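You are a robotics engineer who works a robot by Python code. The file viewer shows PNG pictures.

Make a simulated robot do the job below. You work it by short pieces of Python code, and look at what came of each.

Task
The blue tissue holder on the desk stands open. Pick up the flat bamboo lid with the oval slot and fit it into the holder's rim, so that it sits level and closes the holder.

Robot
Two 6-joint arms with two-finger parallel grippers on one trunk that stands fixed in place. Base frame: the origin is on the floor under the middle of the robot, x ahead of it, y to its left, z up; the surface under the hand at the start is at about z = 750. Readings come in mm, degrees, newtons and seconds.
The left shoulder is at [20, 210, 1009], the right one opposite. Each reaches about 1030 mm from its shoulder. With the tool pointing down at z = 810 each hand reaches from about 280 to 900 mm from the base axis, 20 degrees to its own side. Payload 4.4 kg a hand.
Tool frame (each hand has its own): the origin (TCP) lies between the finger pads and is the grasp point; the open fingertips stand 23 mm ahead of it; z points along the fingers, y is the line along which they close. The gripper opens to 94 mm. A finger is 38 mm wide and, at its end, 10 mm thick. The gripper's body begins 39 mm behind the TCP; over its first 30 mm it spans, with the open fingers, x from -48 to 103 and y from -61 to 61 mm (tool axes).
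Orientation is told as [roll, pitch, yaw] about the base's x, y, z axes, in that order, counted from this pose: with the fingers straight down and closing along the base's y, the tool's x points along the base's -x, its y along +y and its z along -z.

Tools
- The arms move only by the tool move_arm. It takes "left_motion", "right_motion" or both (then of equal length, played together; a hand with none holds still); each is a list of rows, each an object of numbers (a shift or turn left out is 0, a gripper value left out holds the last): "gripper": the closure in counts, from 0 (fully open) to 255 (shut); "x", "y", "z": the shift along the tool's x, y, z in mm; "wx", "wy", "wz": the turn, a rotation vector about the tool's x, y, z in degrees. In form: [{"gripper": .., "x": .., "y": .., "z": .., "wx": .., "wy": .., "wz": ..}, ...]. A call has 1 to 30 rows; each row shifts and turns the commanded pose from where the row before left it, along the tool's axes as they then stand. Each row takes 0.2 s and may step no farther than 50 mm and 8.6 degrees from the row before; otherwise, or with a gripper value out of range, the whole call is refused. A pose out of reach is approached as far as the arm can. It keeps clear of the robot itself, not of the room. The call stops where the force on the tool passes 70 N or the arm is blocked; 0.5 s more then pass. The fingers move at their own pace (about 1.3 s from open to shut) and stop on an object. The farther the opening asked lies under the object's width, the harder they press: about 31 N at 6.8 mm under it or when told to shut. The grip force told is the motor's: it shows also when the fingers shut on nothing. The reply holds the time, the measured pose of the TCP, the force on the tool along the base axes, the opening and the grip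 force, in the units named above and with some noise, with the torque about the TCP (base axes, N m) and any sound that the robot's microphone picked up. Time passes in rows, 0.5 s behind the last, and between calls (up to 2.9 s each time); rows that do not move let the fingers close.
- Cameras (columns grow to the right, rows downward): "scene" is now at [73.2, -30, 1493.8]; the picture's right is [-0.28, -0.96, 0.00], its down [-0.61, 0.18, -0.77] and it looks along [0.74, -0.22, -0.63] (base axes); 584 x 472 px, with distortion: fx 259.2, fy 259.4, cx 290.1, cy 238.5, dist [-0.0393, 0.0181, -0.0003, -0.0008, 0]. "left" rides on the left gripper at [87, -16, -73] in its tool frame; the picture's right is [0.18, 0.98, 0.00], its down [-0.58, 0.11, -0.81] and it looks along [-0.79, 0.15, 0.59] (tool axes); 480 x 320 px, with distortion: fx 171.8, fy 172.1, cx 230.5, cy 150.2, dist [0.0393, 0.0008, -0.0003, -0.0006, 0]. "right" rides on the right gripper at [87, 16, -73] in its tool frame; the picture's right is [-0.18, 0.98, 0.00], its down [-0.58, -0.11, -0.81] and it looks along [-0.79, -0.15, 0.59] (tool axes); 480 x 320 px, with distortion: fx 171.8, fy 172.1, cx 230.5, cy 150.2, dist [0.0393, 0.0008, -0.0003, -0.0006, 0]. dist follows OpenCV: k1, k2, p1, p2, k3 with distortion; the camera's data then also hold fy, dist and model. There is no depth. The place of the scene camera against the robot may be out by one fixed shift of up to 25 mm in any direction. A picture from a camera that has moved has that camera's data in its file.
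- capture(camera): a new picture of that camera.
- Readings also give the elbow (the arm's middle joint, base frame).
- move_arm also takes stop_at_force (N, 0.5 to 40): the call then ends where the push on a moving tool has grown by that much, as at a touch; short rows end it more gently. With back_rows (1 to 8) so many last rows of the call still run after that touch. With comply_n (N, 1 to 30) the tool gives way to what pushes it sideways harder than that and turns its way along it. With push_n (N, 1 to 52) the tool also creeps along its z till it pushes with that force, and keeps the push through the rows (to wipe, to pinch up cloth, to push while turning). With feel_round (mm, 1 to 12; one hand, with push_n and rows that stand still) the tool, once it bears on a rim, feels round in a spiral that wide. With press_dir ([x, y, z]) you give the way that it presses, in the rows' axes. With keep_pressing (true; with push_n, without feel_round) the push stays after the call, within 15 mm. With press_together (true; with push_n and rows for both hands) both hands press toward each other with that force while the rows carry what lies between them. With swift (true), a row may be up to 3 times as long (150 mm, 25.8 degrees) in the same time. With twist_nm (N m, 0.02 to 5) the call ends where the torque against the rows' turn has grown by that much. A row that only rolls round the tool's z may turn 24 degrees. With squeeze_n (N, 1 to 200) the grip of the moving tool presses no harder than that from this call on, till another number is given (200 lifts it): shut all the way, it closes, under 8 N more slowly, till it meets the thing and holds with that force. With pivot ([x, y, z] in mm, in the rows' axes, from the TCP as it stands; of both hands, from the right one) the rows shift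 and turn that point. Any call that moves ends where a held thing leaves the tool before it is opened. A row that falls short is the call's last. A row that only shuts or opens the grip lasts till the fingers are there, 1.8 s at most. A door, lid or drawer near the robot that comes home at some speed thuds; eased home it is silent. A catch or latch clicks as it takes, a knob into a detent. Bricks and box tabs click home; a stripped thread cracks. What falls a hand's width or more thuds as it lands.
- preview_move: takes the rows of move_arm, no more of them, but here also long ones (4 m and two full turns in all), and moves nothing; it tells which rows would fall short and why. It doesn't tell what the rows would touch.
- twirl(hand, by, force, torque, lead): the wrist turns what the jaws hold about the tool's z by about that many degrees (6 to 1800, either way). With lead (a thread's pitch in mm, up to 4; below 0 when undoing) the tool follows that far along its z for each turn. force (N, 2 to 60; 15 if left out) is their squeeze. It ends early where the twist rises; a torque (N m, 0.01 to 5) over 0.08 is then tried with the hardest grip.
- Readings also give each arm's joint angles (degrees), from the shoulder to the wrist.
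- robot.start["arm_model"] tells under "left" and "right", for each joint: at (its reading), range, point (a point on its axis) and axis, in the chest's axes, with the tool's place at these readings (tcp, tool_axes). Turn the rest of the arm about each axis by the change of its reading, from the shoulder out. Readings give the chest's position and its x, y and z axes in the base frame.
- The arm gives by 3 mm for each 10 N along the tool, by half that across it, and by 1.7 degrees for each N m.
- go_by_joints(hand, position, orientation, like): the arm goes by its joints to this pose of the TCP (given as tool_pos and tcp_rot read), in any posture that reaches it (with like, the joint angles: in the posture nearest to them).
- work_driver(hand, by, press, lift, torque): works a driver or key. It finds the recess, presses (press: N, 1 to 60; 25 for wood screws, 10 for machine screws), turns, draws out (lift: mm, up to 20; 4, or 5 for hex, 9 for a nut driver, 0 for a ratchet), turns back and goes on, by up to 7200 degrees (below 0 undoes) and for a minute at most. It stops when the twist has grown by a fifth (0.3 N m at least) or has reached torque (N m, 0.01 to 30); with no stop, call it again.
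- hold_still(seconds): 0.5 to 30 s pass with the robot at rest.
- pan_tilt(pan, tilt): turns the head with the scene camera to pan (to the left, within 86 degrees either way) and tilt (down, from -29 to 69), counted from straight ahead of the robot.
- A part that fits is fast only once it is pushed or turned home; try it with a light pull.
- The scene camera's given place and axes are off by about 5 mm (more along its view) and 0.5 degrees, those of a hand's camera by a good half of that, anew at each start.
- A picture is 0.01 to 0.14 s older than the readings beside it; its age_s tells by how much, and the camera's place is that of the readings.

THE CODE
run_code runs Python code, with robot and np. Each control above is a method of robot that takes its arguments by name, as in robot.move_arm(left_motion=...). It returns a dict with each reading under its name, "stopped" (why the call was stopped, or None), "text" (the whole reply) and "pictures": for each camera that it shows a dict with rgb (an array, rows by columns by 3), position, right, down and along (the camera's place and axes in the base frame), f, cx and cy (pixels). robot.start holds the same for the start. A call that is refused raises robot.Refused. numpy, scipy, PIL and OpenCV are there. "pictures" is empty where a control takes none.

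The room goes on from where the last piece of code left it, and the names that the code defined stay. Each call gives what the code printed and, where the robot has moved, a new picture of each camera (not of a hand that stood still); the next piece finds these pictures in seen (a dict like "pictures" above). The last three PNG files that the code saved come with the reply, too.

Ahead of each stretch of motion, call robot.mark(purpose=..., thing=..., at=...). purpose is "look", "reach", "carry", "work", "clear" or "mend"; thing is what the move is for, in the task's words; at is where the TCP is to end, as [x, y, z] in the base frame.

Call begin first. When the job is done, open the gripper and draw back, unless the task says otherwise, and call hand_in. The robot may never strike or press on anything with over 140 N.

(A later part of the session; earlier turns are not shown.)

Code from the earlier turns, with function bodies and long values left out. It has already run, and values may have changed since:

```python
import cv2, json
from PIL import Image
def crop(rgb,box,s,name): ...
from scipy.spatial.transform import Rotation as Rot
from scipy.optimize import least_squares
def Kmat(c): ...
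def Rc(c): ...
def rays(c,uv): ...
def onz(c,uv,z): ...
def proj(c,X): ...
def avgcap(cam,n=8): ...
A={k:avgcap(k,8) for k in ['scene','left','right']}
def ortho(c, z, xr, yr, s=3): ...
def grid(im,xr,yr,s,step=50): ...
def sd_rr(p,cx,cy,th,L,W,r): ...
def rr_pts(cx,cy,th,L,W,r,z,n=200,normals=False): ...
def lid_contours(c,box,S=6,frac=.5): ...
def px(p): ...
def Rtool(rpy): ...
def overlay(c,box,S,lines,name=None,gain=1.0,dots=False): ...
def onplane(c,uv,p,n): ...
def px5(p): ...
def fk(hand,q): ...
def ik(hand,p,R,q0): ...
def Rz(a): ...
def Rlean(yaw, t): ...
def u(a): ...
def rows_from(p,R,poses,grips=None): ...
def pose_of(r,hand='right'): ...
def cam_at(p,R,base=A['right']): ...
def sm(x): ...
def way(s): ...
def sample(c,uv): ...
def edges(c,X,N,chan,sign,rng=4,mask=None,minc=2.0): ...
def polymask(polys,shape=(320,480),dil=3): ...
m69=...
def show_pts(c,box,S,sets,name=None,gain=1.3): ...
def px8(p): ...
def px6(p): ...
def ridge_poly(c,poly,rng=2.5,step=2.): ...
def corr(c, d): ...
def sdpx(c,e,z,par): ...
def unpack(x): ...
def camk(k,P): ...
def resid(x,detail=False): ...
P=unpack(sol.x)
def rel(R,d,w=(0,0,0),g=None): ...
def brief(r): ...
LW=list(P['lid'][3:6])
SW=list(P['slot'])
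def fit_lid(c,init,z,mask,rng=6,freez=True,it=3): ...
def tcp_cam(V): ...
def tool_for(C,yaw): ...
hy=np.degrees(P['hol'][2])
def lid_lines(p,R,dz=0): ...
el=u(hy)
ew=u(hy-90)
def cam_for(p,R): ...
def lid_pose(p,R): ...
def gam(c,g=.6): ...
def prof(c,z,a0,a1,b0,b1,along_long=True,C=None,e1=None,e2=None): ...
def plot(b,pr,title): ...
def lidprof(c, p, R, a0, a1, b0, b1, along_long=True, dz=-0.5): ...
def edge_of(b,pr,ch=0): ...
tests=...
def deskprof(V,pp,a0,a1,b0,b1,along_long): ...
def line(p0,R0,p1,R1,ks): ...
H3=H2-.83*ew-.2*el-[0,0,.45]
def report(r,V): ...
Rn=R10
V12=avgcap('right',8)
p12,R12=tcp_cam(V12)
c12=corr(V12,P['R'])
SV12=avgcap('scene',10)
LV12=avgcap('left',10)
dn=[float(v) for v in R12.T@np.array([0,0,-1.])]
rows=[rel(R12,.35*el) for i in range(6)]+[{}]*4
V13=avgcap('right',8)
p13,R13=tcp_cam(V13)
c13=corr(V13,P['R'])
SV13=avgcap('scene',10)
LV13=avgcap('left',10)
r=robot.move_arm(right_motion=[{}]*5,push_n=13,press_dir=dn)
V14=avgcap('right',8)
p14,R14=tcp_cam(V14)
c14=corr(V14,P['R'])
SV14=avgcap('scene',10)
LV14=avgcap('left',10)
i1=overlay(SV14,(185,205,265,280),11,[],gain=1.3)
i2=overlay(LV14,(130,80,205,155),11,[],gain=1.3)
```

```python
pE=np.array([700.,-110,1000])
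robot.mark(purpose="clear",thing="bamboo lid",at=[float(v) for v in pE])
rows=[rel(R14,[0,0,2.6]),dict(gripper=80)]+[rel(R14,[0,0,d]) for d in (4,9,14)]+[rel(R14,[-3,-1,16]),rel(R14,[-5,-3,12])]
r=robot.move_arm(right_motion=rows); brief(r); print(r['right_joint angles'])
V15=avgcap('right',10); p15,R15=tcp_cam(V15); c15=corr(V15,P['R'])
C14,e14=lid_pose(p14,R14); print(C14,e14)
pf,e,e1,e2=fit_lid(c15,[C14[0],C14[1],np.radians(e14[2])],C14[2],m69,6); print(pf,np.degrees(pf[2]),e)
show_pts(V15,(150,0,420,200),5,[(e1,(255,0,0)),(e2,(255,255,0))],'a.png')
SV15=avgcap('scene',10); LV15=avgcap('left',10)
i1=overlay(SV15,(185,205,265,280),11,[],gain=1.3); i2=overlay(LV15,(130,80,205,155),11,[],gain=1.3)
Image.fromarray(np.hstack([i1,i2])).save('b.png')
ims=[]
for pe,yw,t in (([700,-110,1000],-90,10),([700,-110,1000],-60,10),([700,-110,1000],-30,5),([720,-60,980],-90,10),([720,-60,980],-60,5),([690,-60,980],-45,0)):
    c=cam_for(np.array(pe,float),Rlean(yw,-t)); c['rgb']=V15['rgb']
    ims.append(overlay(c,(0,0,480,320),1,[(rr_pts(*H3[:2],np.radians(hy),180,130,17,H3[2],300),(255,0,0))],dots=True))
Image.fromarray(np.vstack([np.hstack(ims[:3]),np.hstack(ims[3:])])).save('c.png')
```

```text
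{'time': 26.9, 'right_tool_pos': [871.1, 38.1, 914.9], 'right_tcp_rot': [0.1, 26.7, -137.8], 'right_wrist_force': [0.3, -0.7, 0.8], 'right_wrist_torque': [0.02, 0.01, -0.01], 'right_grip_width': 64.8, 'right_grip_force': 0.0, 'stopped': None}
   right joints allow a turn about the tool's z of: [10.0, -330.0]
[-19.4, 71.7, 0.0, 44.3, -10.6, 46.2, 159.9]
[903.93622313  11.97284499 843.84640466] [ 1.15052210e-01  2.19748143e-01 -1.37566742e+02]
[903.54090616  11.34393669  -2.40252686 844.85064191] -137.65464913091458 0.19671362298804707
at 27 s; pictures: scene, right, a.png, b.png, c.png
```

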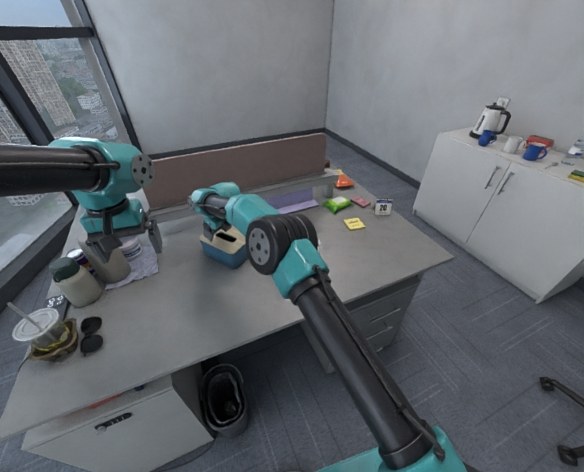

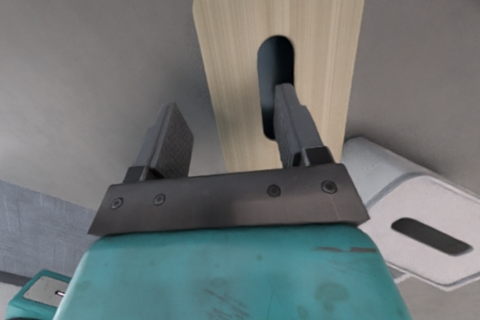

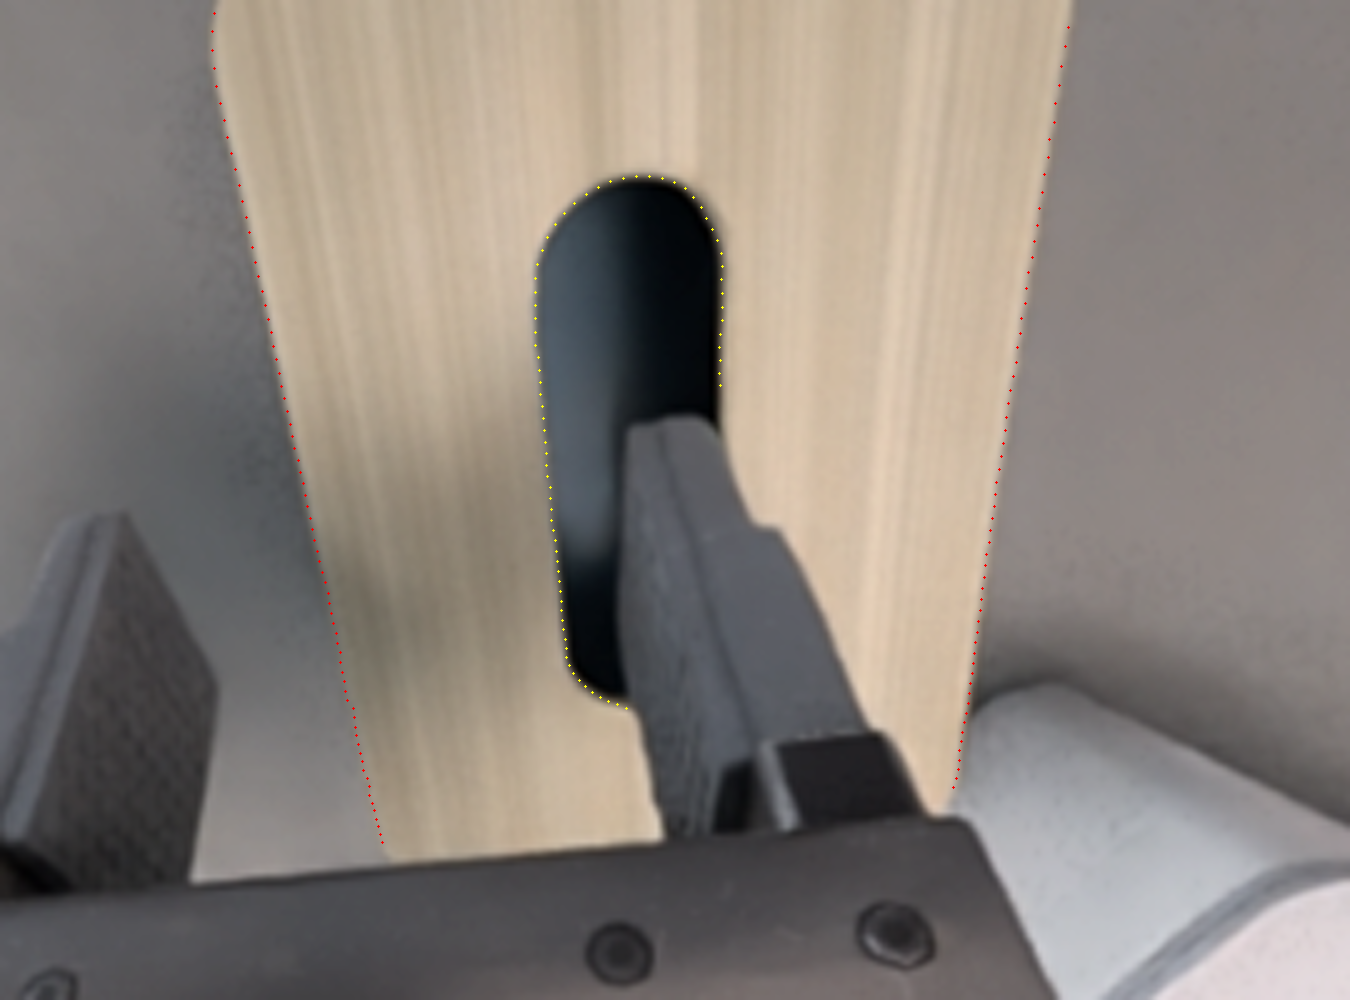

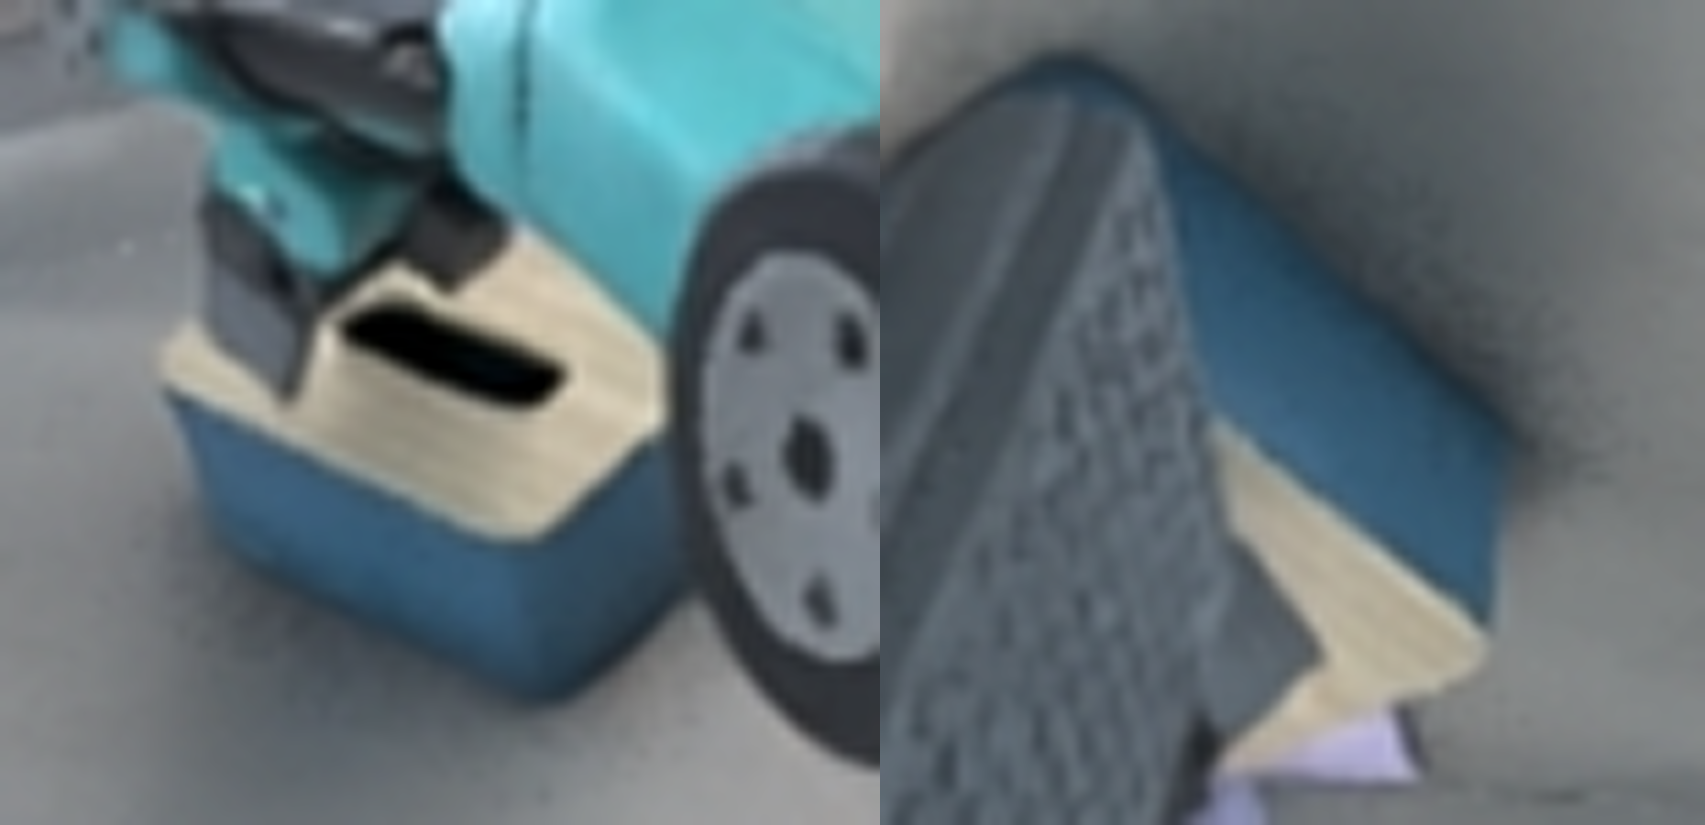

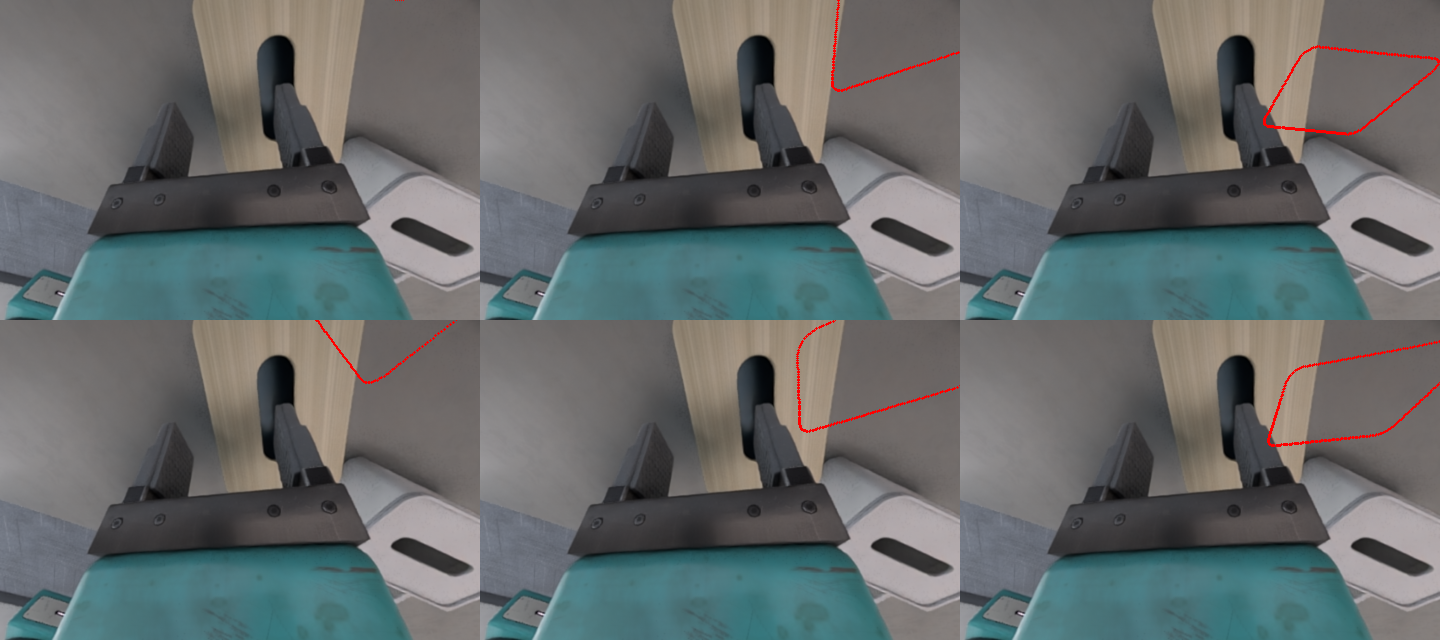

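```python
n=16
v=np.minimum(1,np.minimum((np.arange(n)+.9)/2,(n-np.arange(n)-.4)/3)); ss=np.cumsum(v)/v.sum()
B=[p15,p15+[-30,-15,55],pE+[60,55,0],pE]
poses=[((1-s)**3*B[0]+3*s*(1-s)**2*B[1]+3*s*s*(1-s)*B[2]+s**3*B[3],Rlean(-137.8+(137.8-35)*s,-26.7+24.7*s)) for s in ss]
rows=rows_from(p15,R15,poses,[0]*n)
print(max(np.linalg.norm([a['wx'],a['wy'],a['wz']]) for a in rows))
pv=robot.preview_move(right_motion=rows)['text']; print(pv)
if 'every row is in reach' in pv:
    r=robot.move_arm(right_motion=rows); brief(r)
    V16=avgcap('right',10); c16=corr(V16,P['R'])
    overlay(V16,(290,0,480,160),8,[],'a.png',gain=1.3)
    SV16=avgcap('scene',10); LV16=avgcap('left',10)
    i1=overlay(SV16,(185,205,265,280),11,[],gain=1.3); i2=overlay(A['scene'],(185,205,265,280),11,[],gain=1.3)
    Image.fromarray(np.hstack([i1,i2])).save('b.png')
```

```text
7.551555704313567
every row is in reach
{'time': 30.5, 'right_tool_pos': [700.7, -111.9, 998.9], 'right_tcp_rot': [0.2, 2.1, -34.8], 'right_wrist_force': [0.7, 0.6, -0.1], 'right_wrist_torque': [0.0, 0.0, 0.01], 'right_grip_width': 94.0, 'right_grip_force': 0.0, 'stopped': None}
   right joints allow a turn about the tool's z of: [110.0, -230.0]
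at 30 s; pictures: scene, right, a.png, b.png
```

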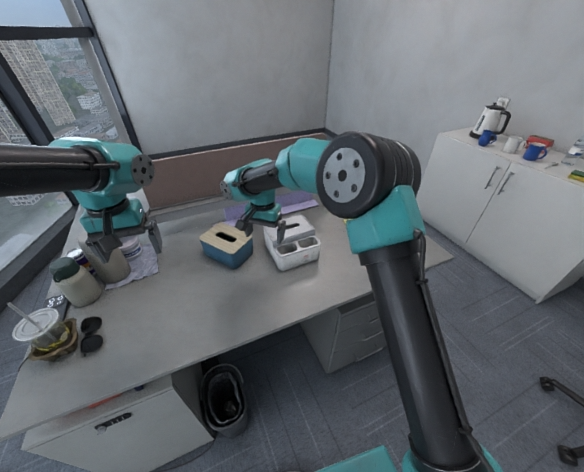

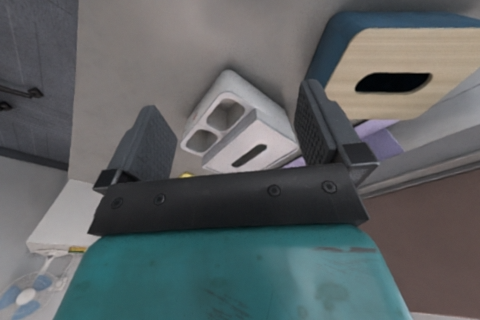

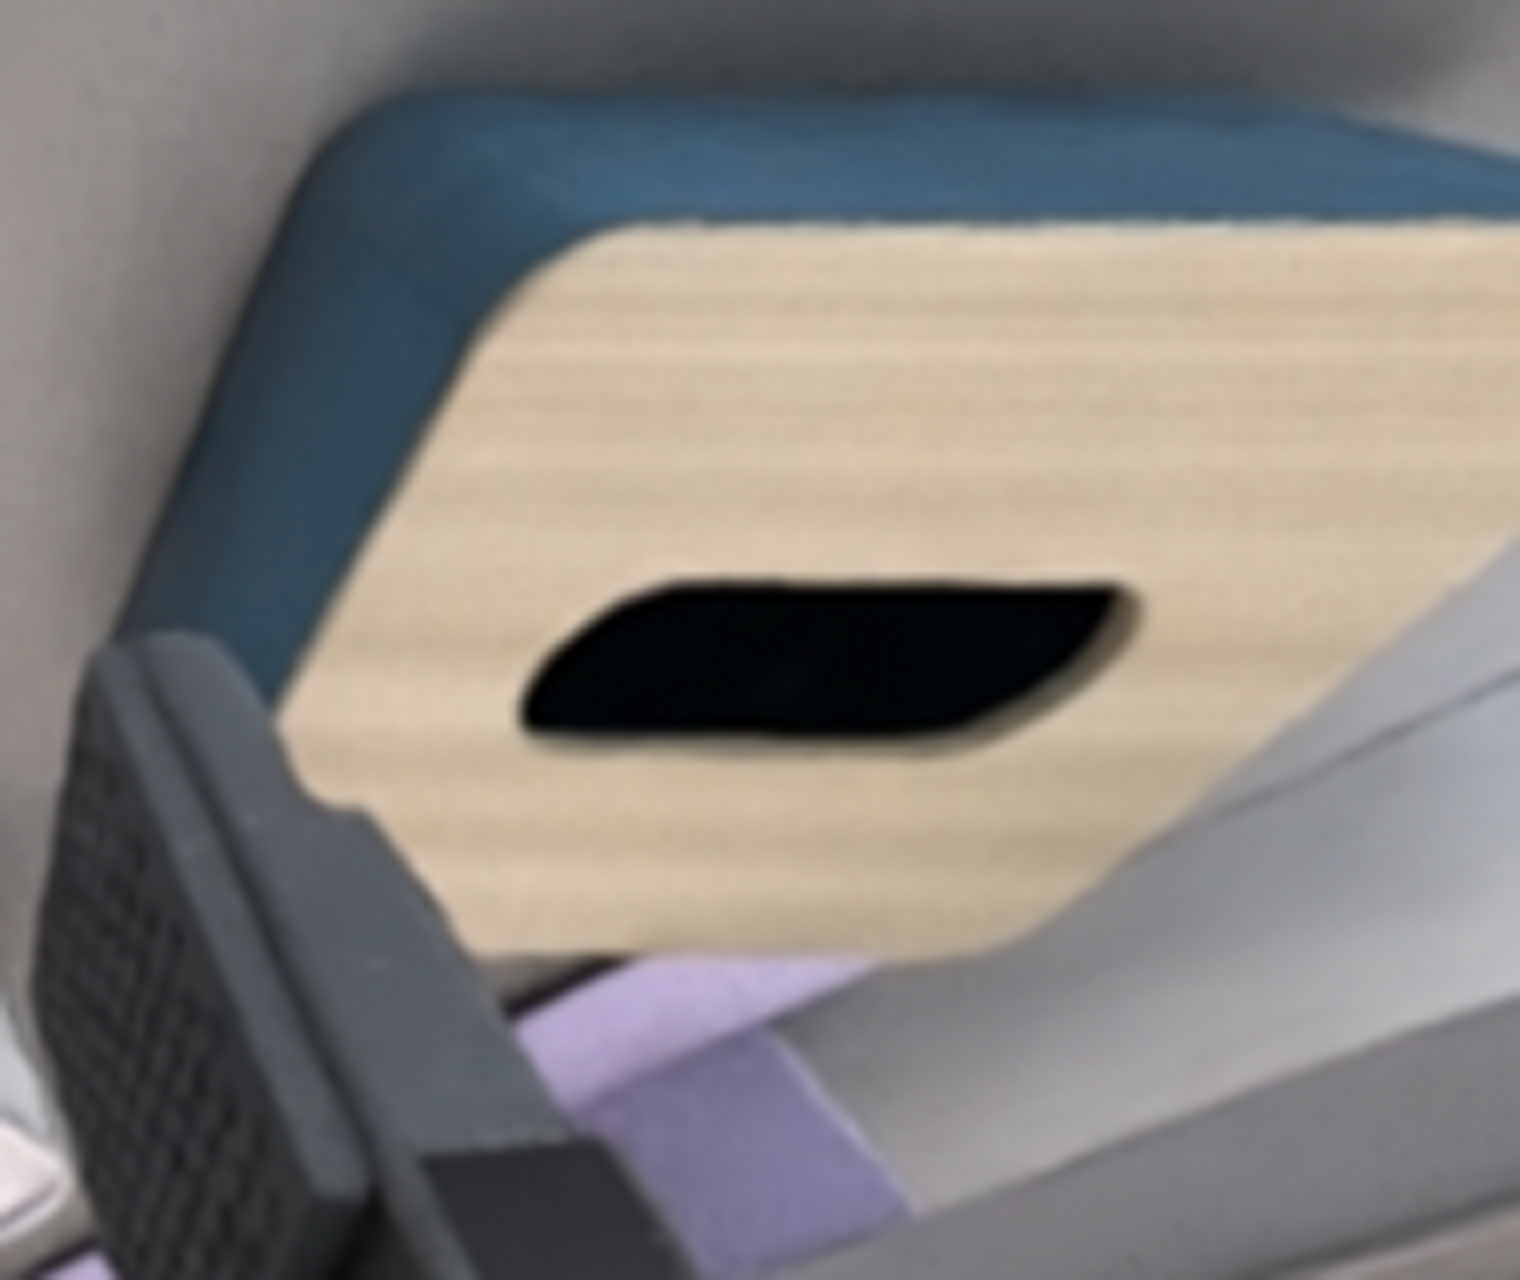

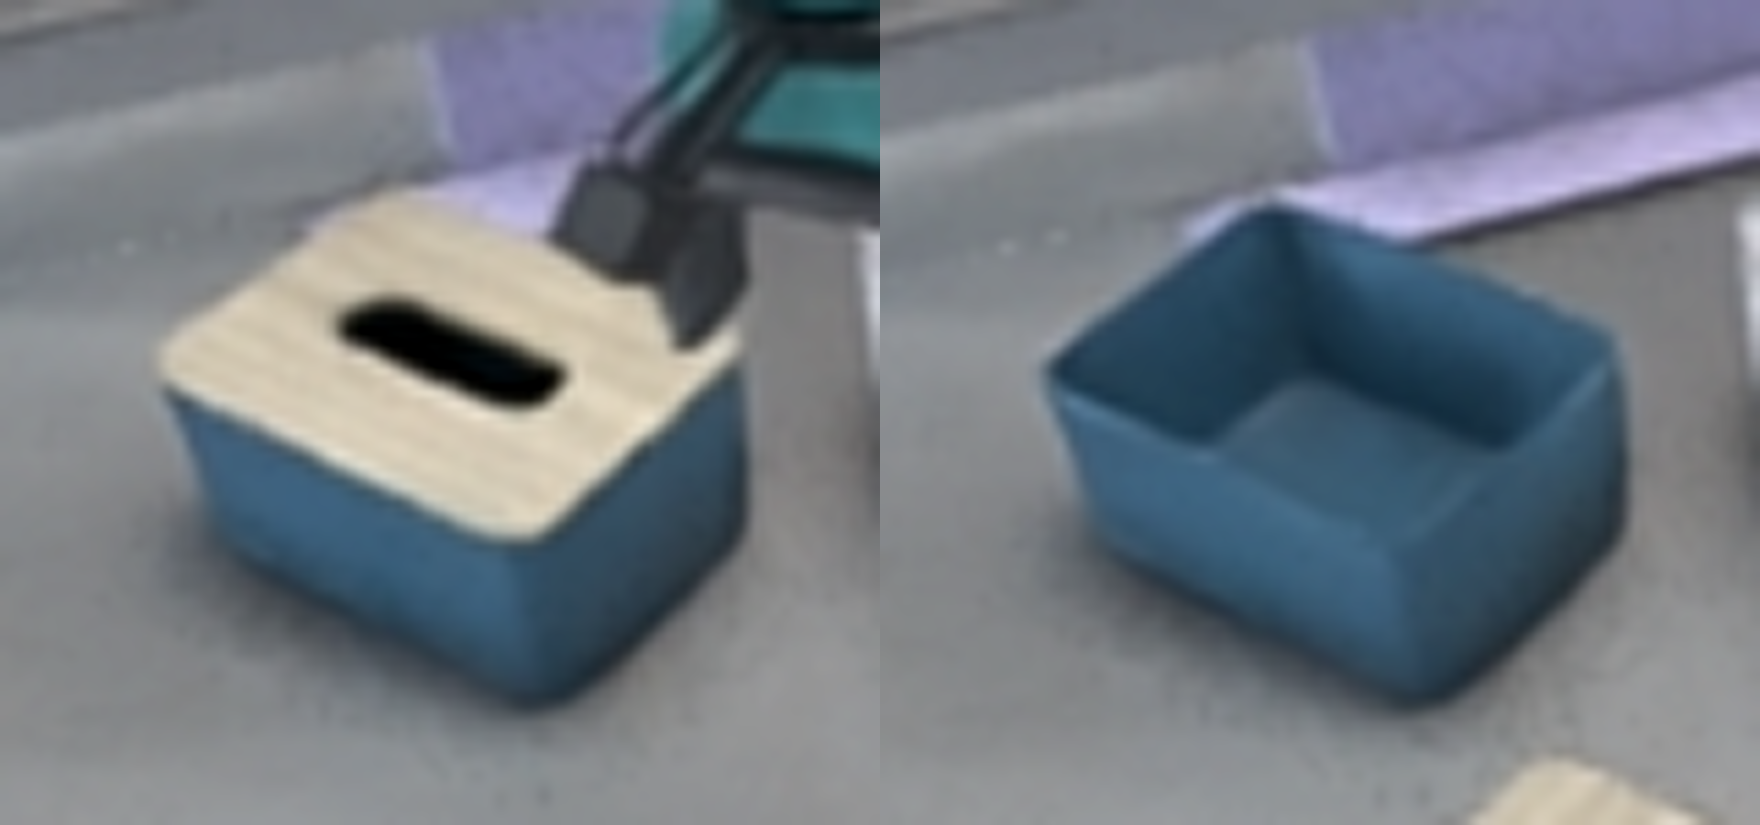

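```python
def tilt_fit(c,mask):
    pf,e,e1,e2=fit_lid(c,[C14[0],C14[1],np.radians(e14[2])],C14[2],mask,4)
    def f(q):
        M=Rot.from_rotvec([q[4],q[5],0],degrees=True).as_matrix(); C=np.array([q[0],q[1],q[3]])
        d=dict(c); d['position']=M.T@(c['position']-C); d['right'],d['down'],d['along']=Rc(c)@M
        return np.r_[sdpx(d,e1,0,[0,0,q[2],*LW]),sdpx(d,e2,0,[0,0,q[2],*SW,SW[1]/2])]
    s=least_squares(f,[*pf,0,0],loss='soft_l1',f_scale=.3,x_scale=[1,1,.01,1,.5,.5]); return s.x.round(2)
print(tilt_fit(c15,m69))
a=A['scene']['rgbf']; b=SV16['rgbf']
Image.fromarray(cv2.resize(np.hstack([A['scene']['rgb'][160:400,0:460],SV16['rgb'][160:400,0:460]]),None,fx=2,fy=2,interpolation=cv2.INTER_CUBIC)).save('a.png')
Image.fromarray(cv2.resize(np.clip(np.abs(a-b*np.median(a/np.maximum(b,1)))*4,0,255).astype(np.uint8),None,fx=2,fy=2)).save('b.png')
```

```text
[ 9.0361e+02  1.1310e+01 -2.4000e+00  8.4502e+02  4.0000e-02  3.9000e-01]
at 30 s; pictures: a.png, b.png
```

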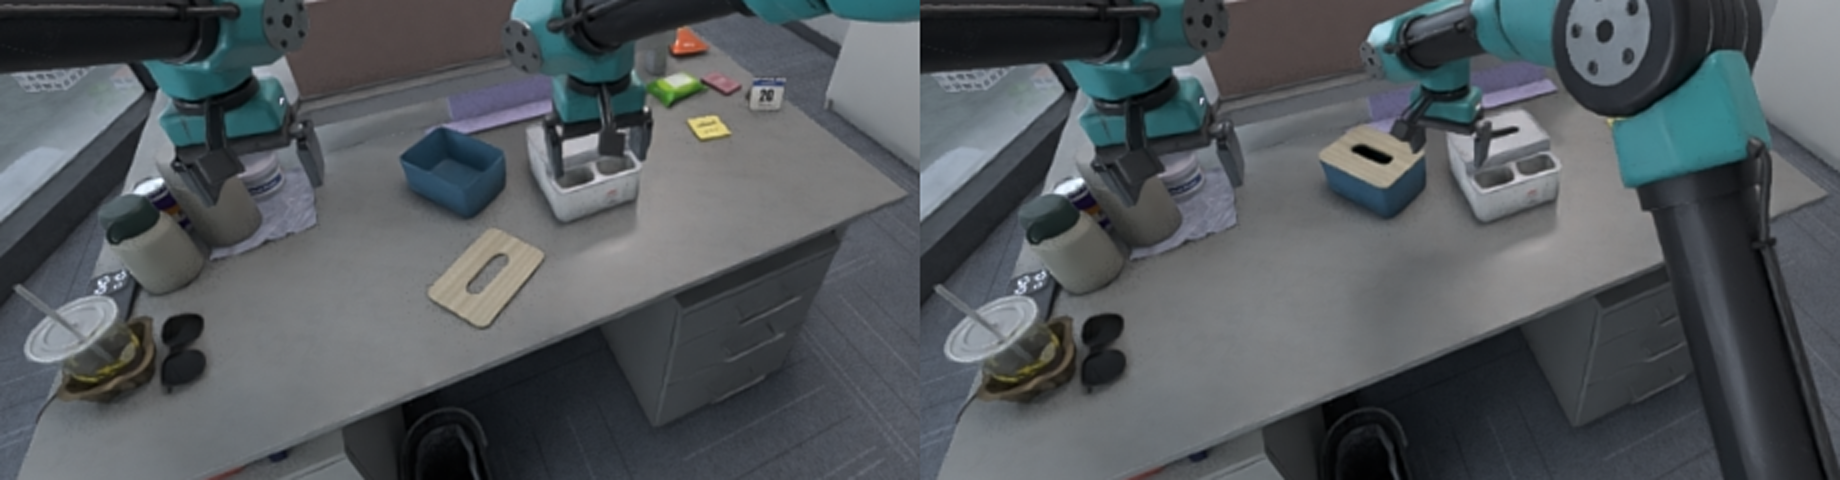

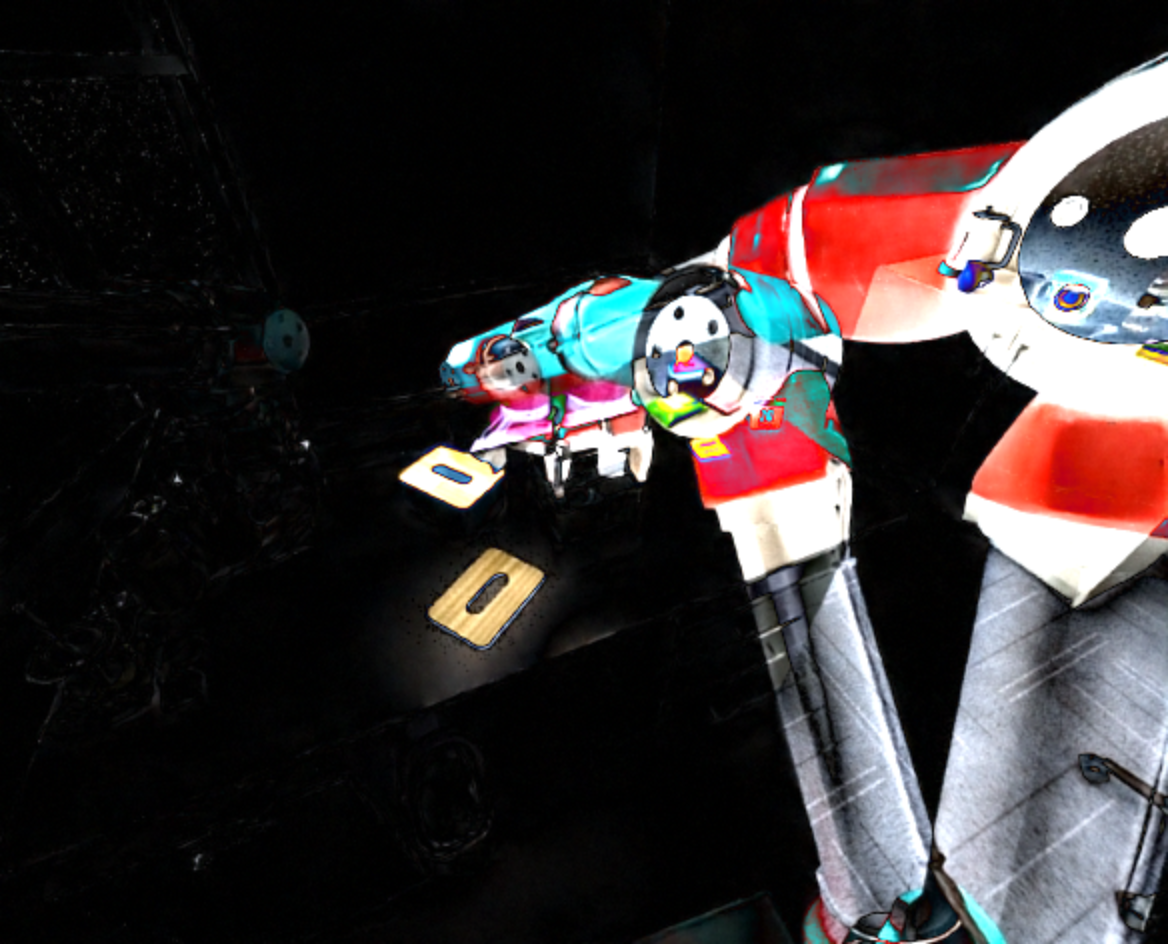

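Request:
hand_in()

```text
Handed in.
```

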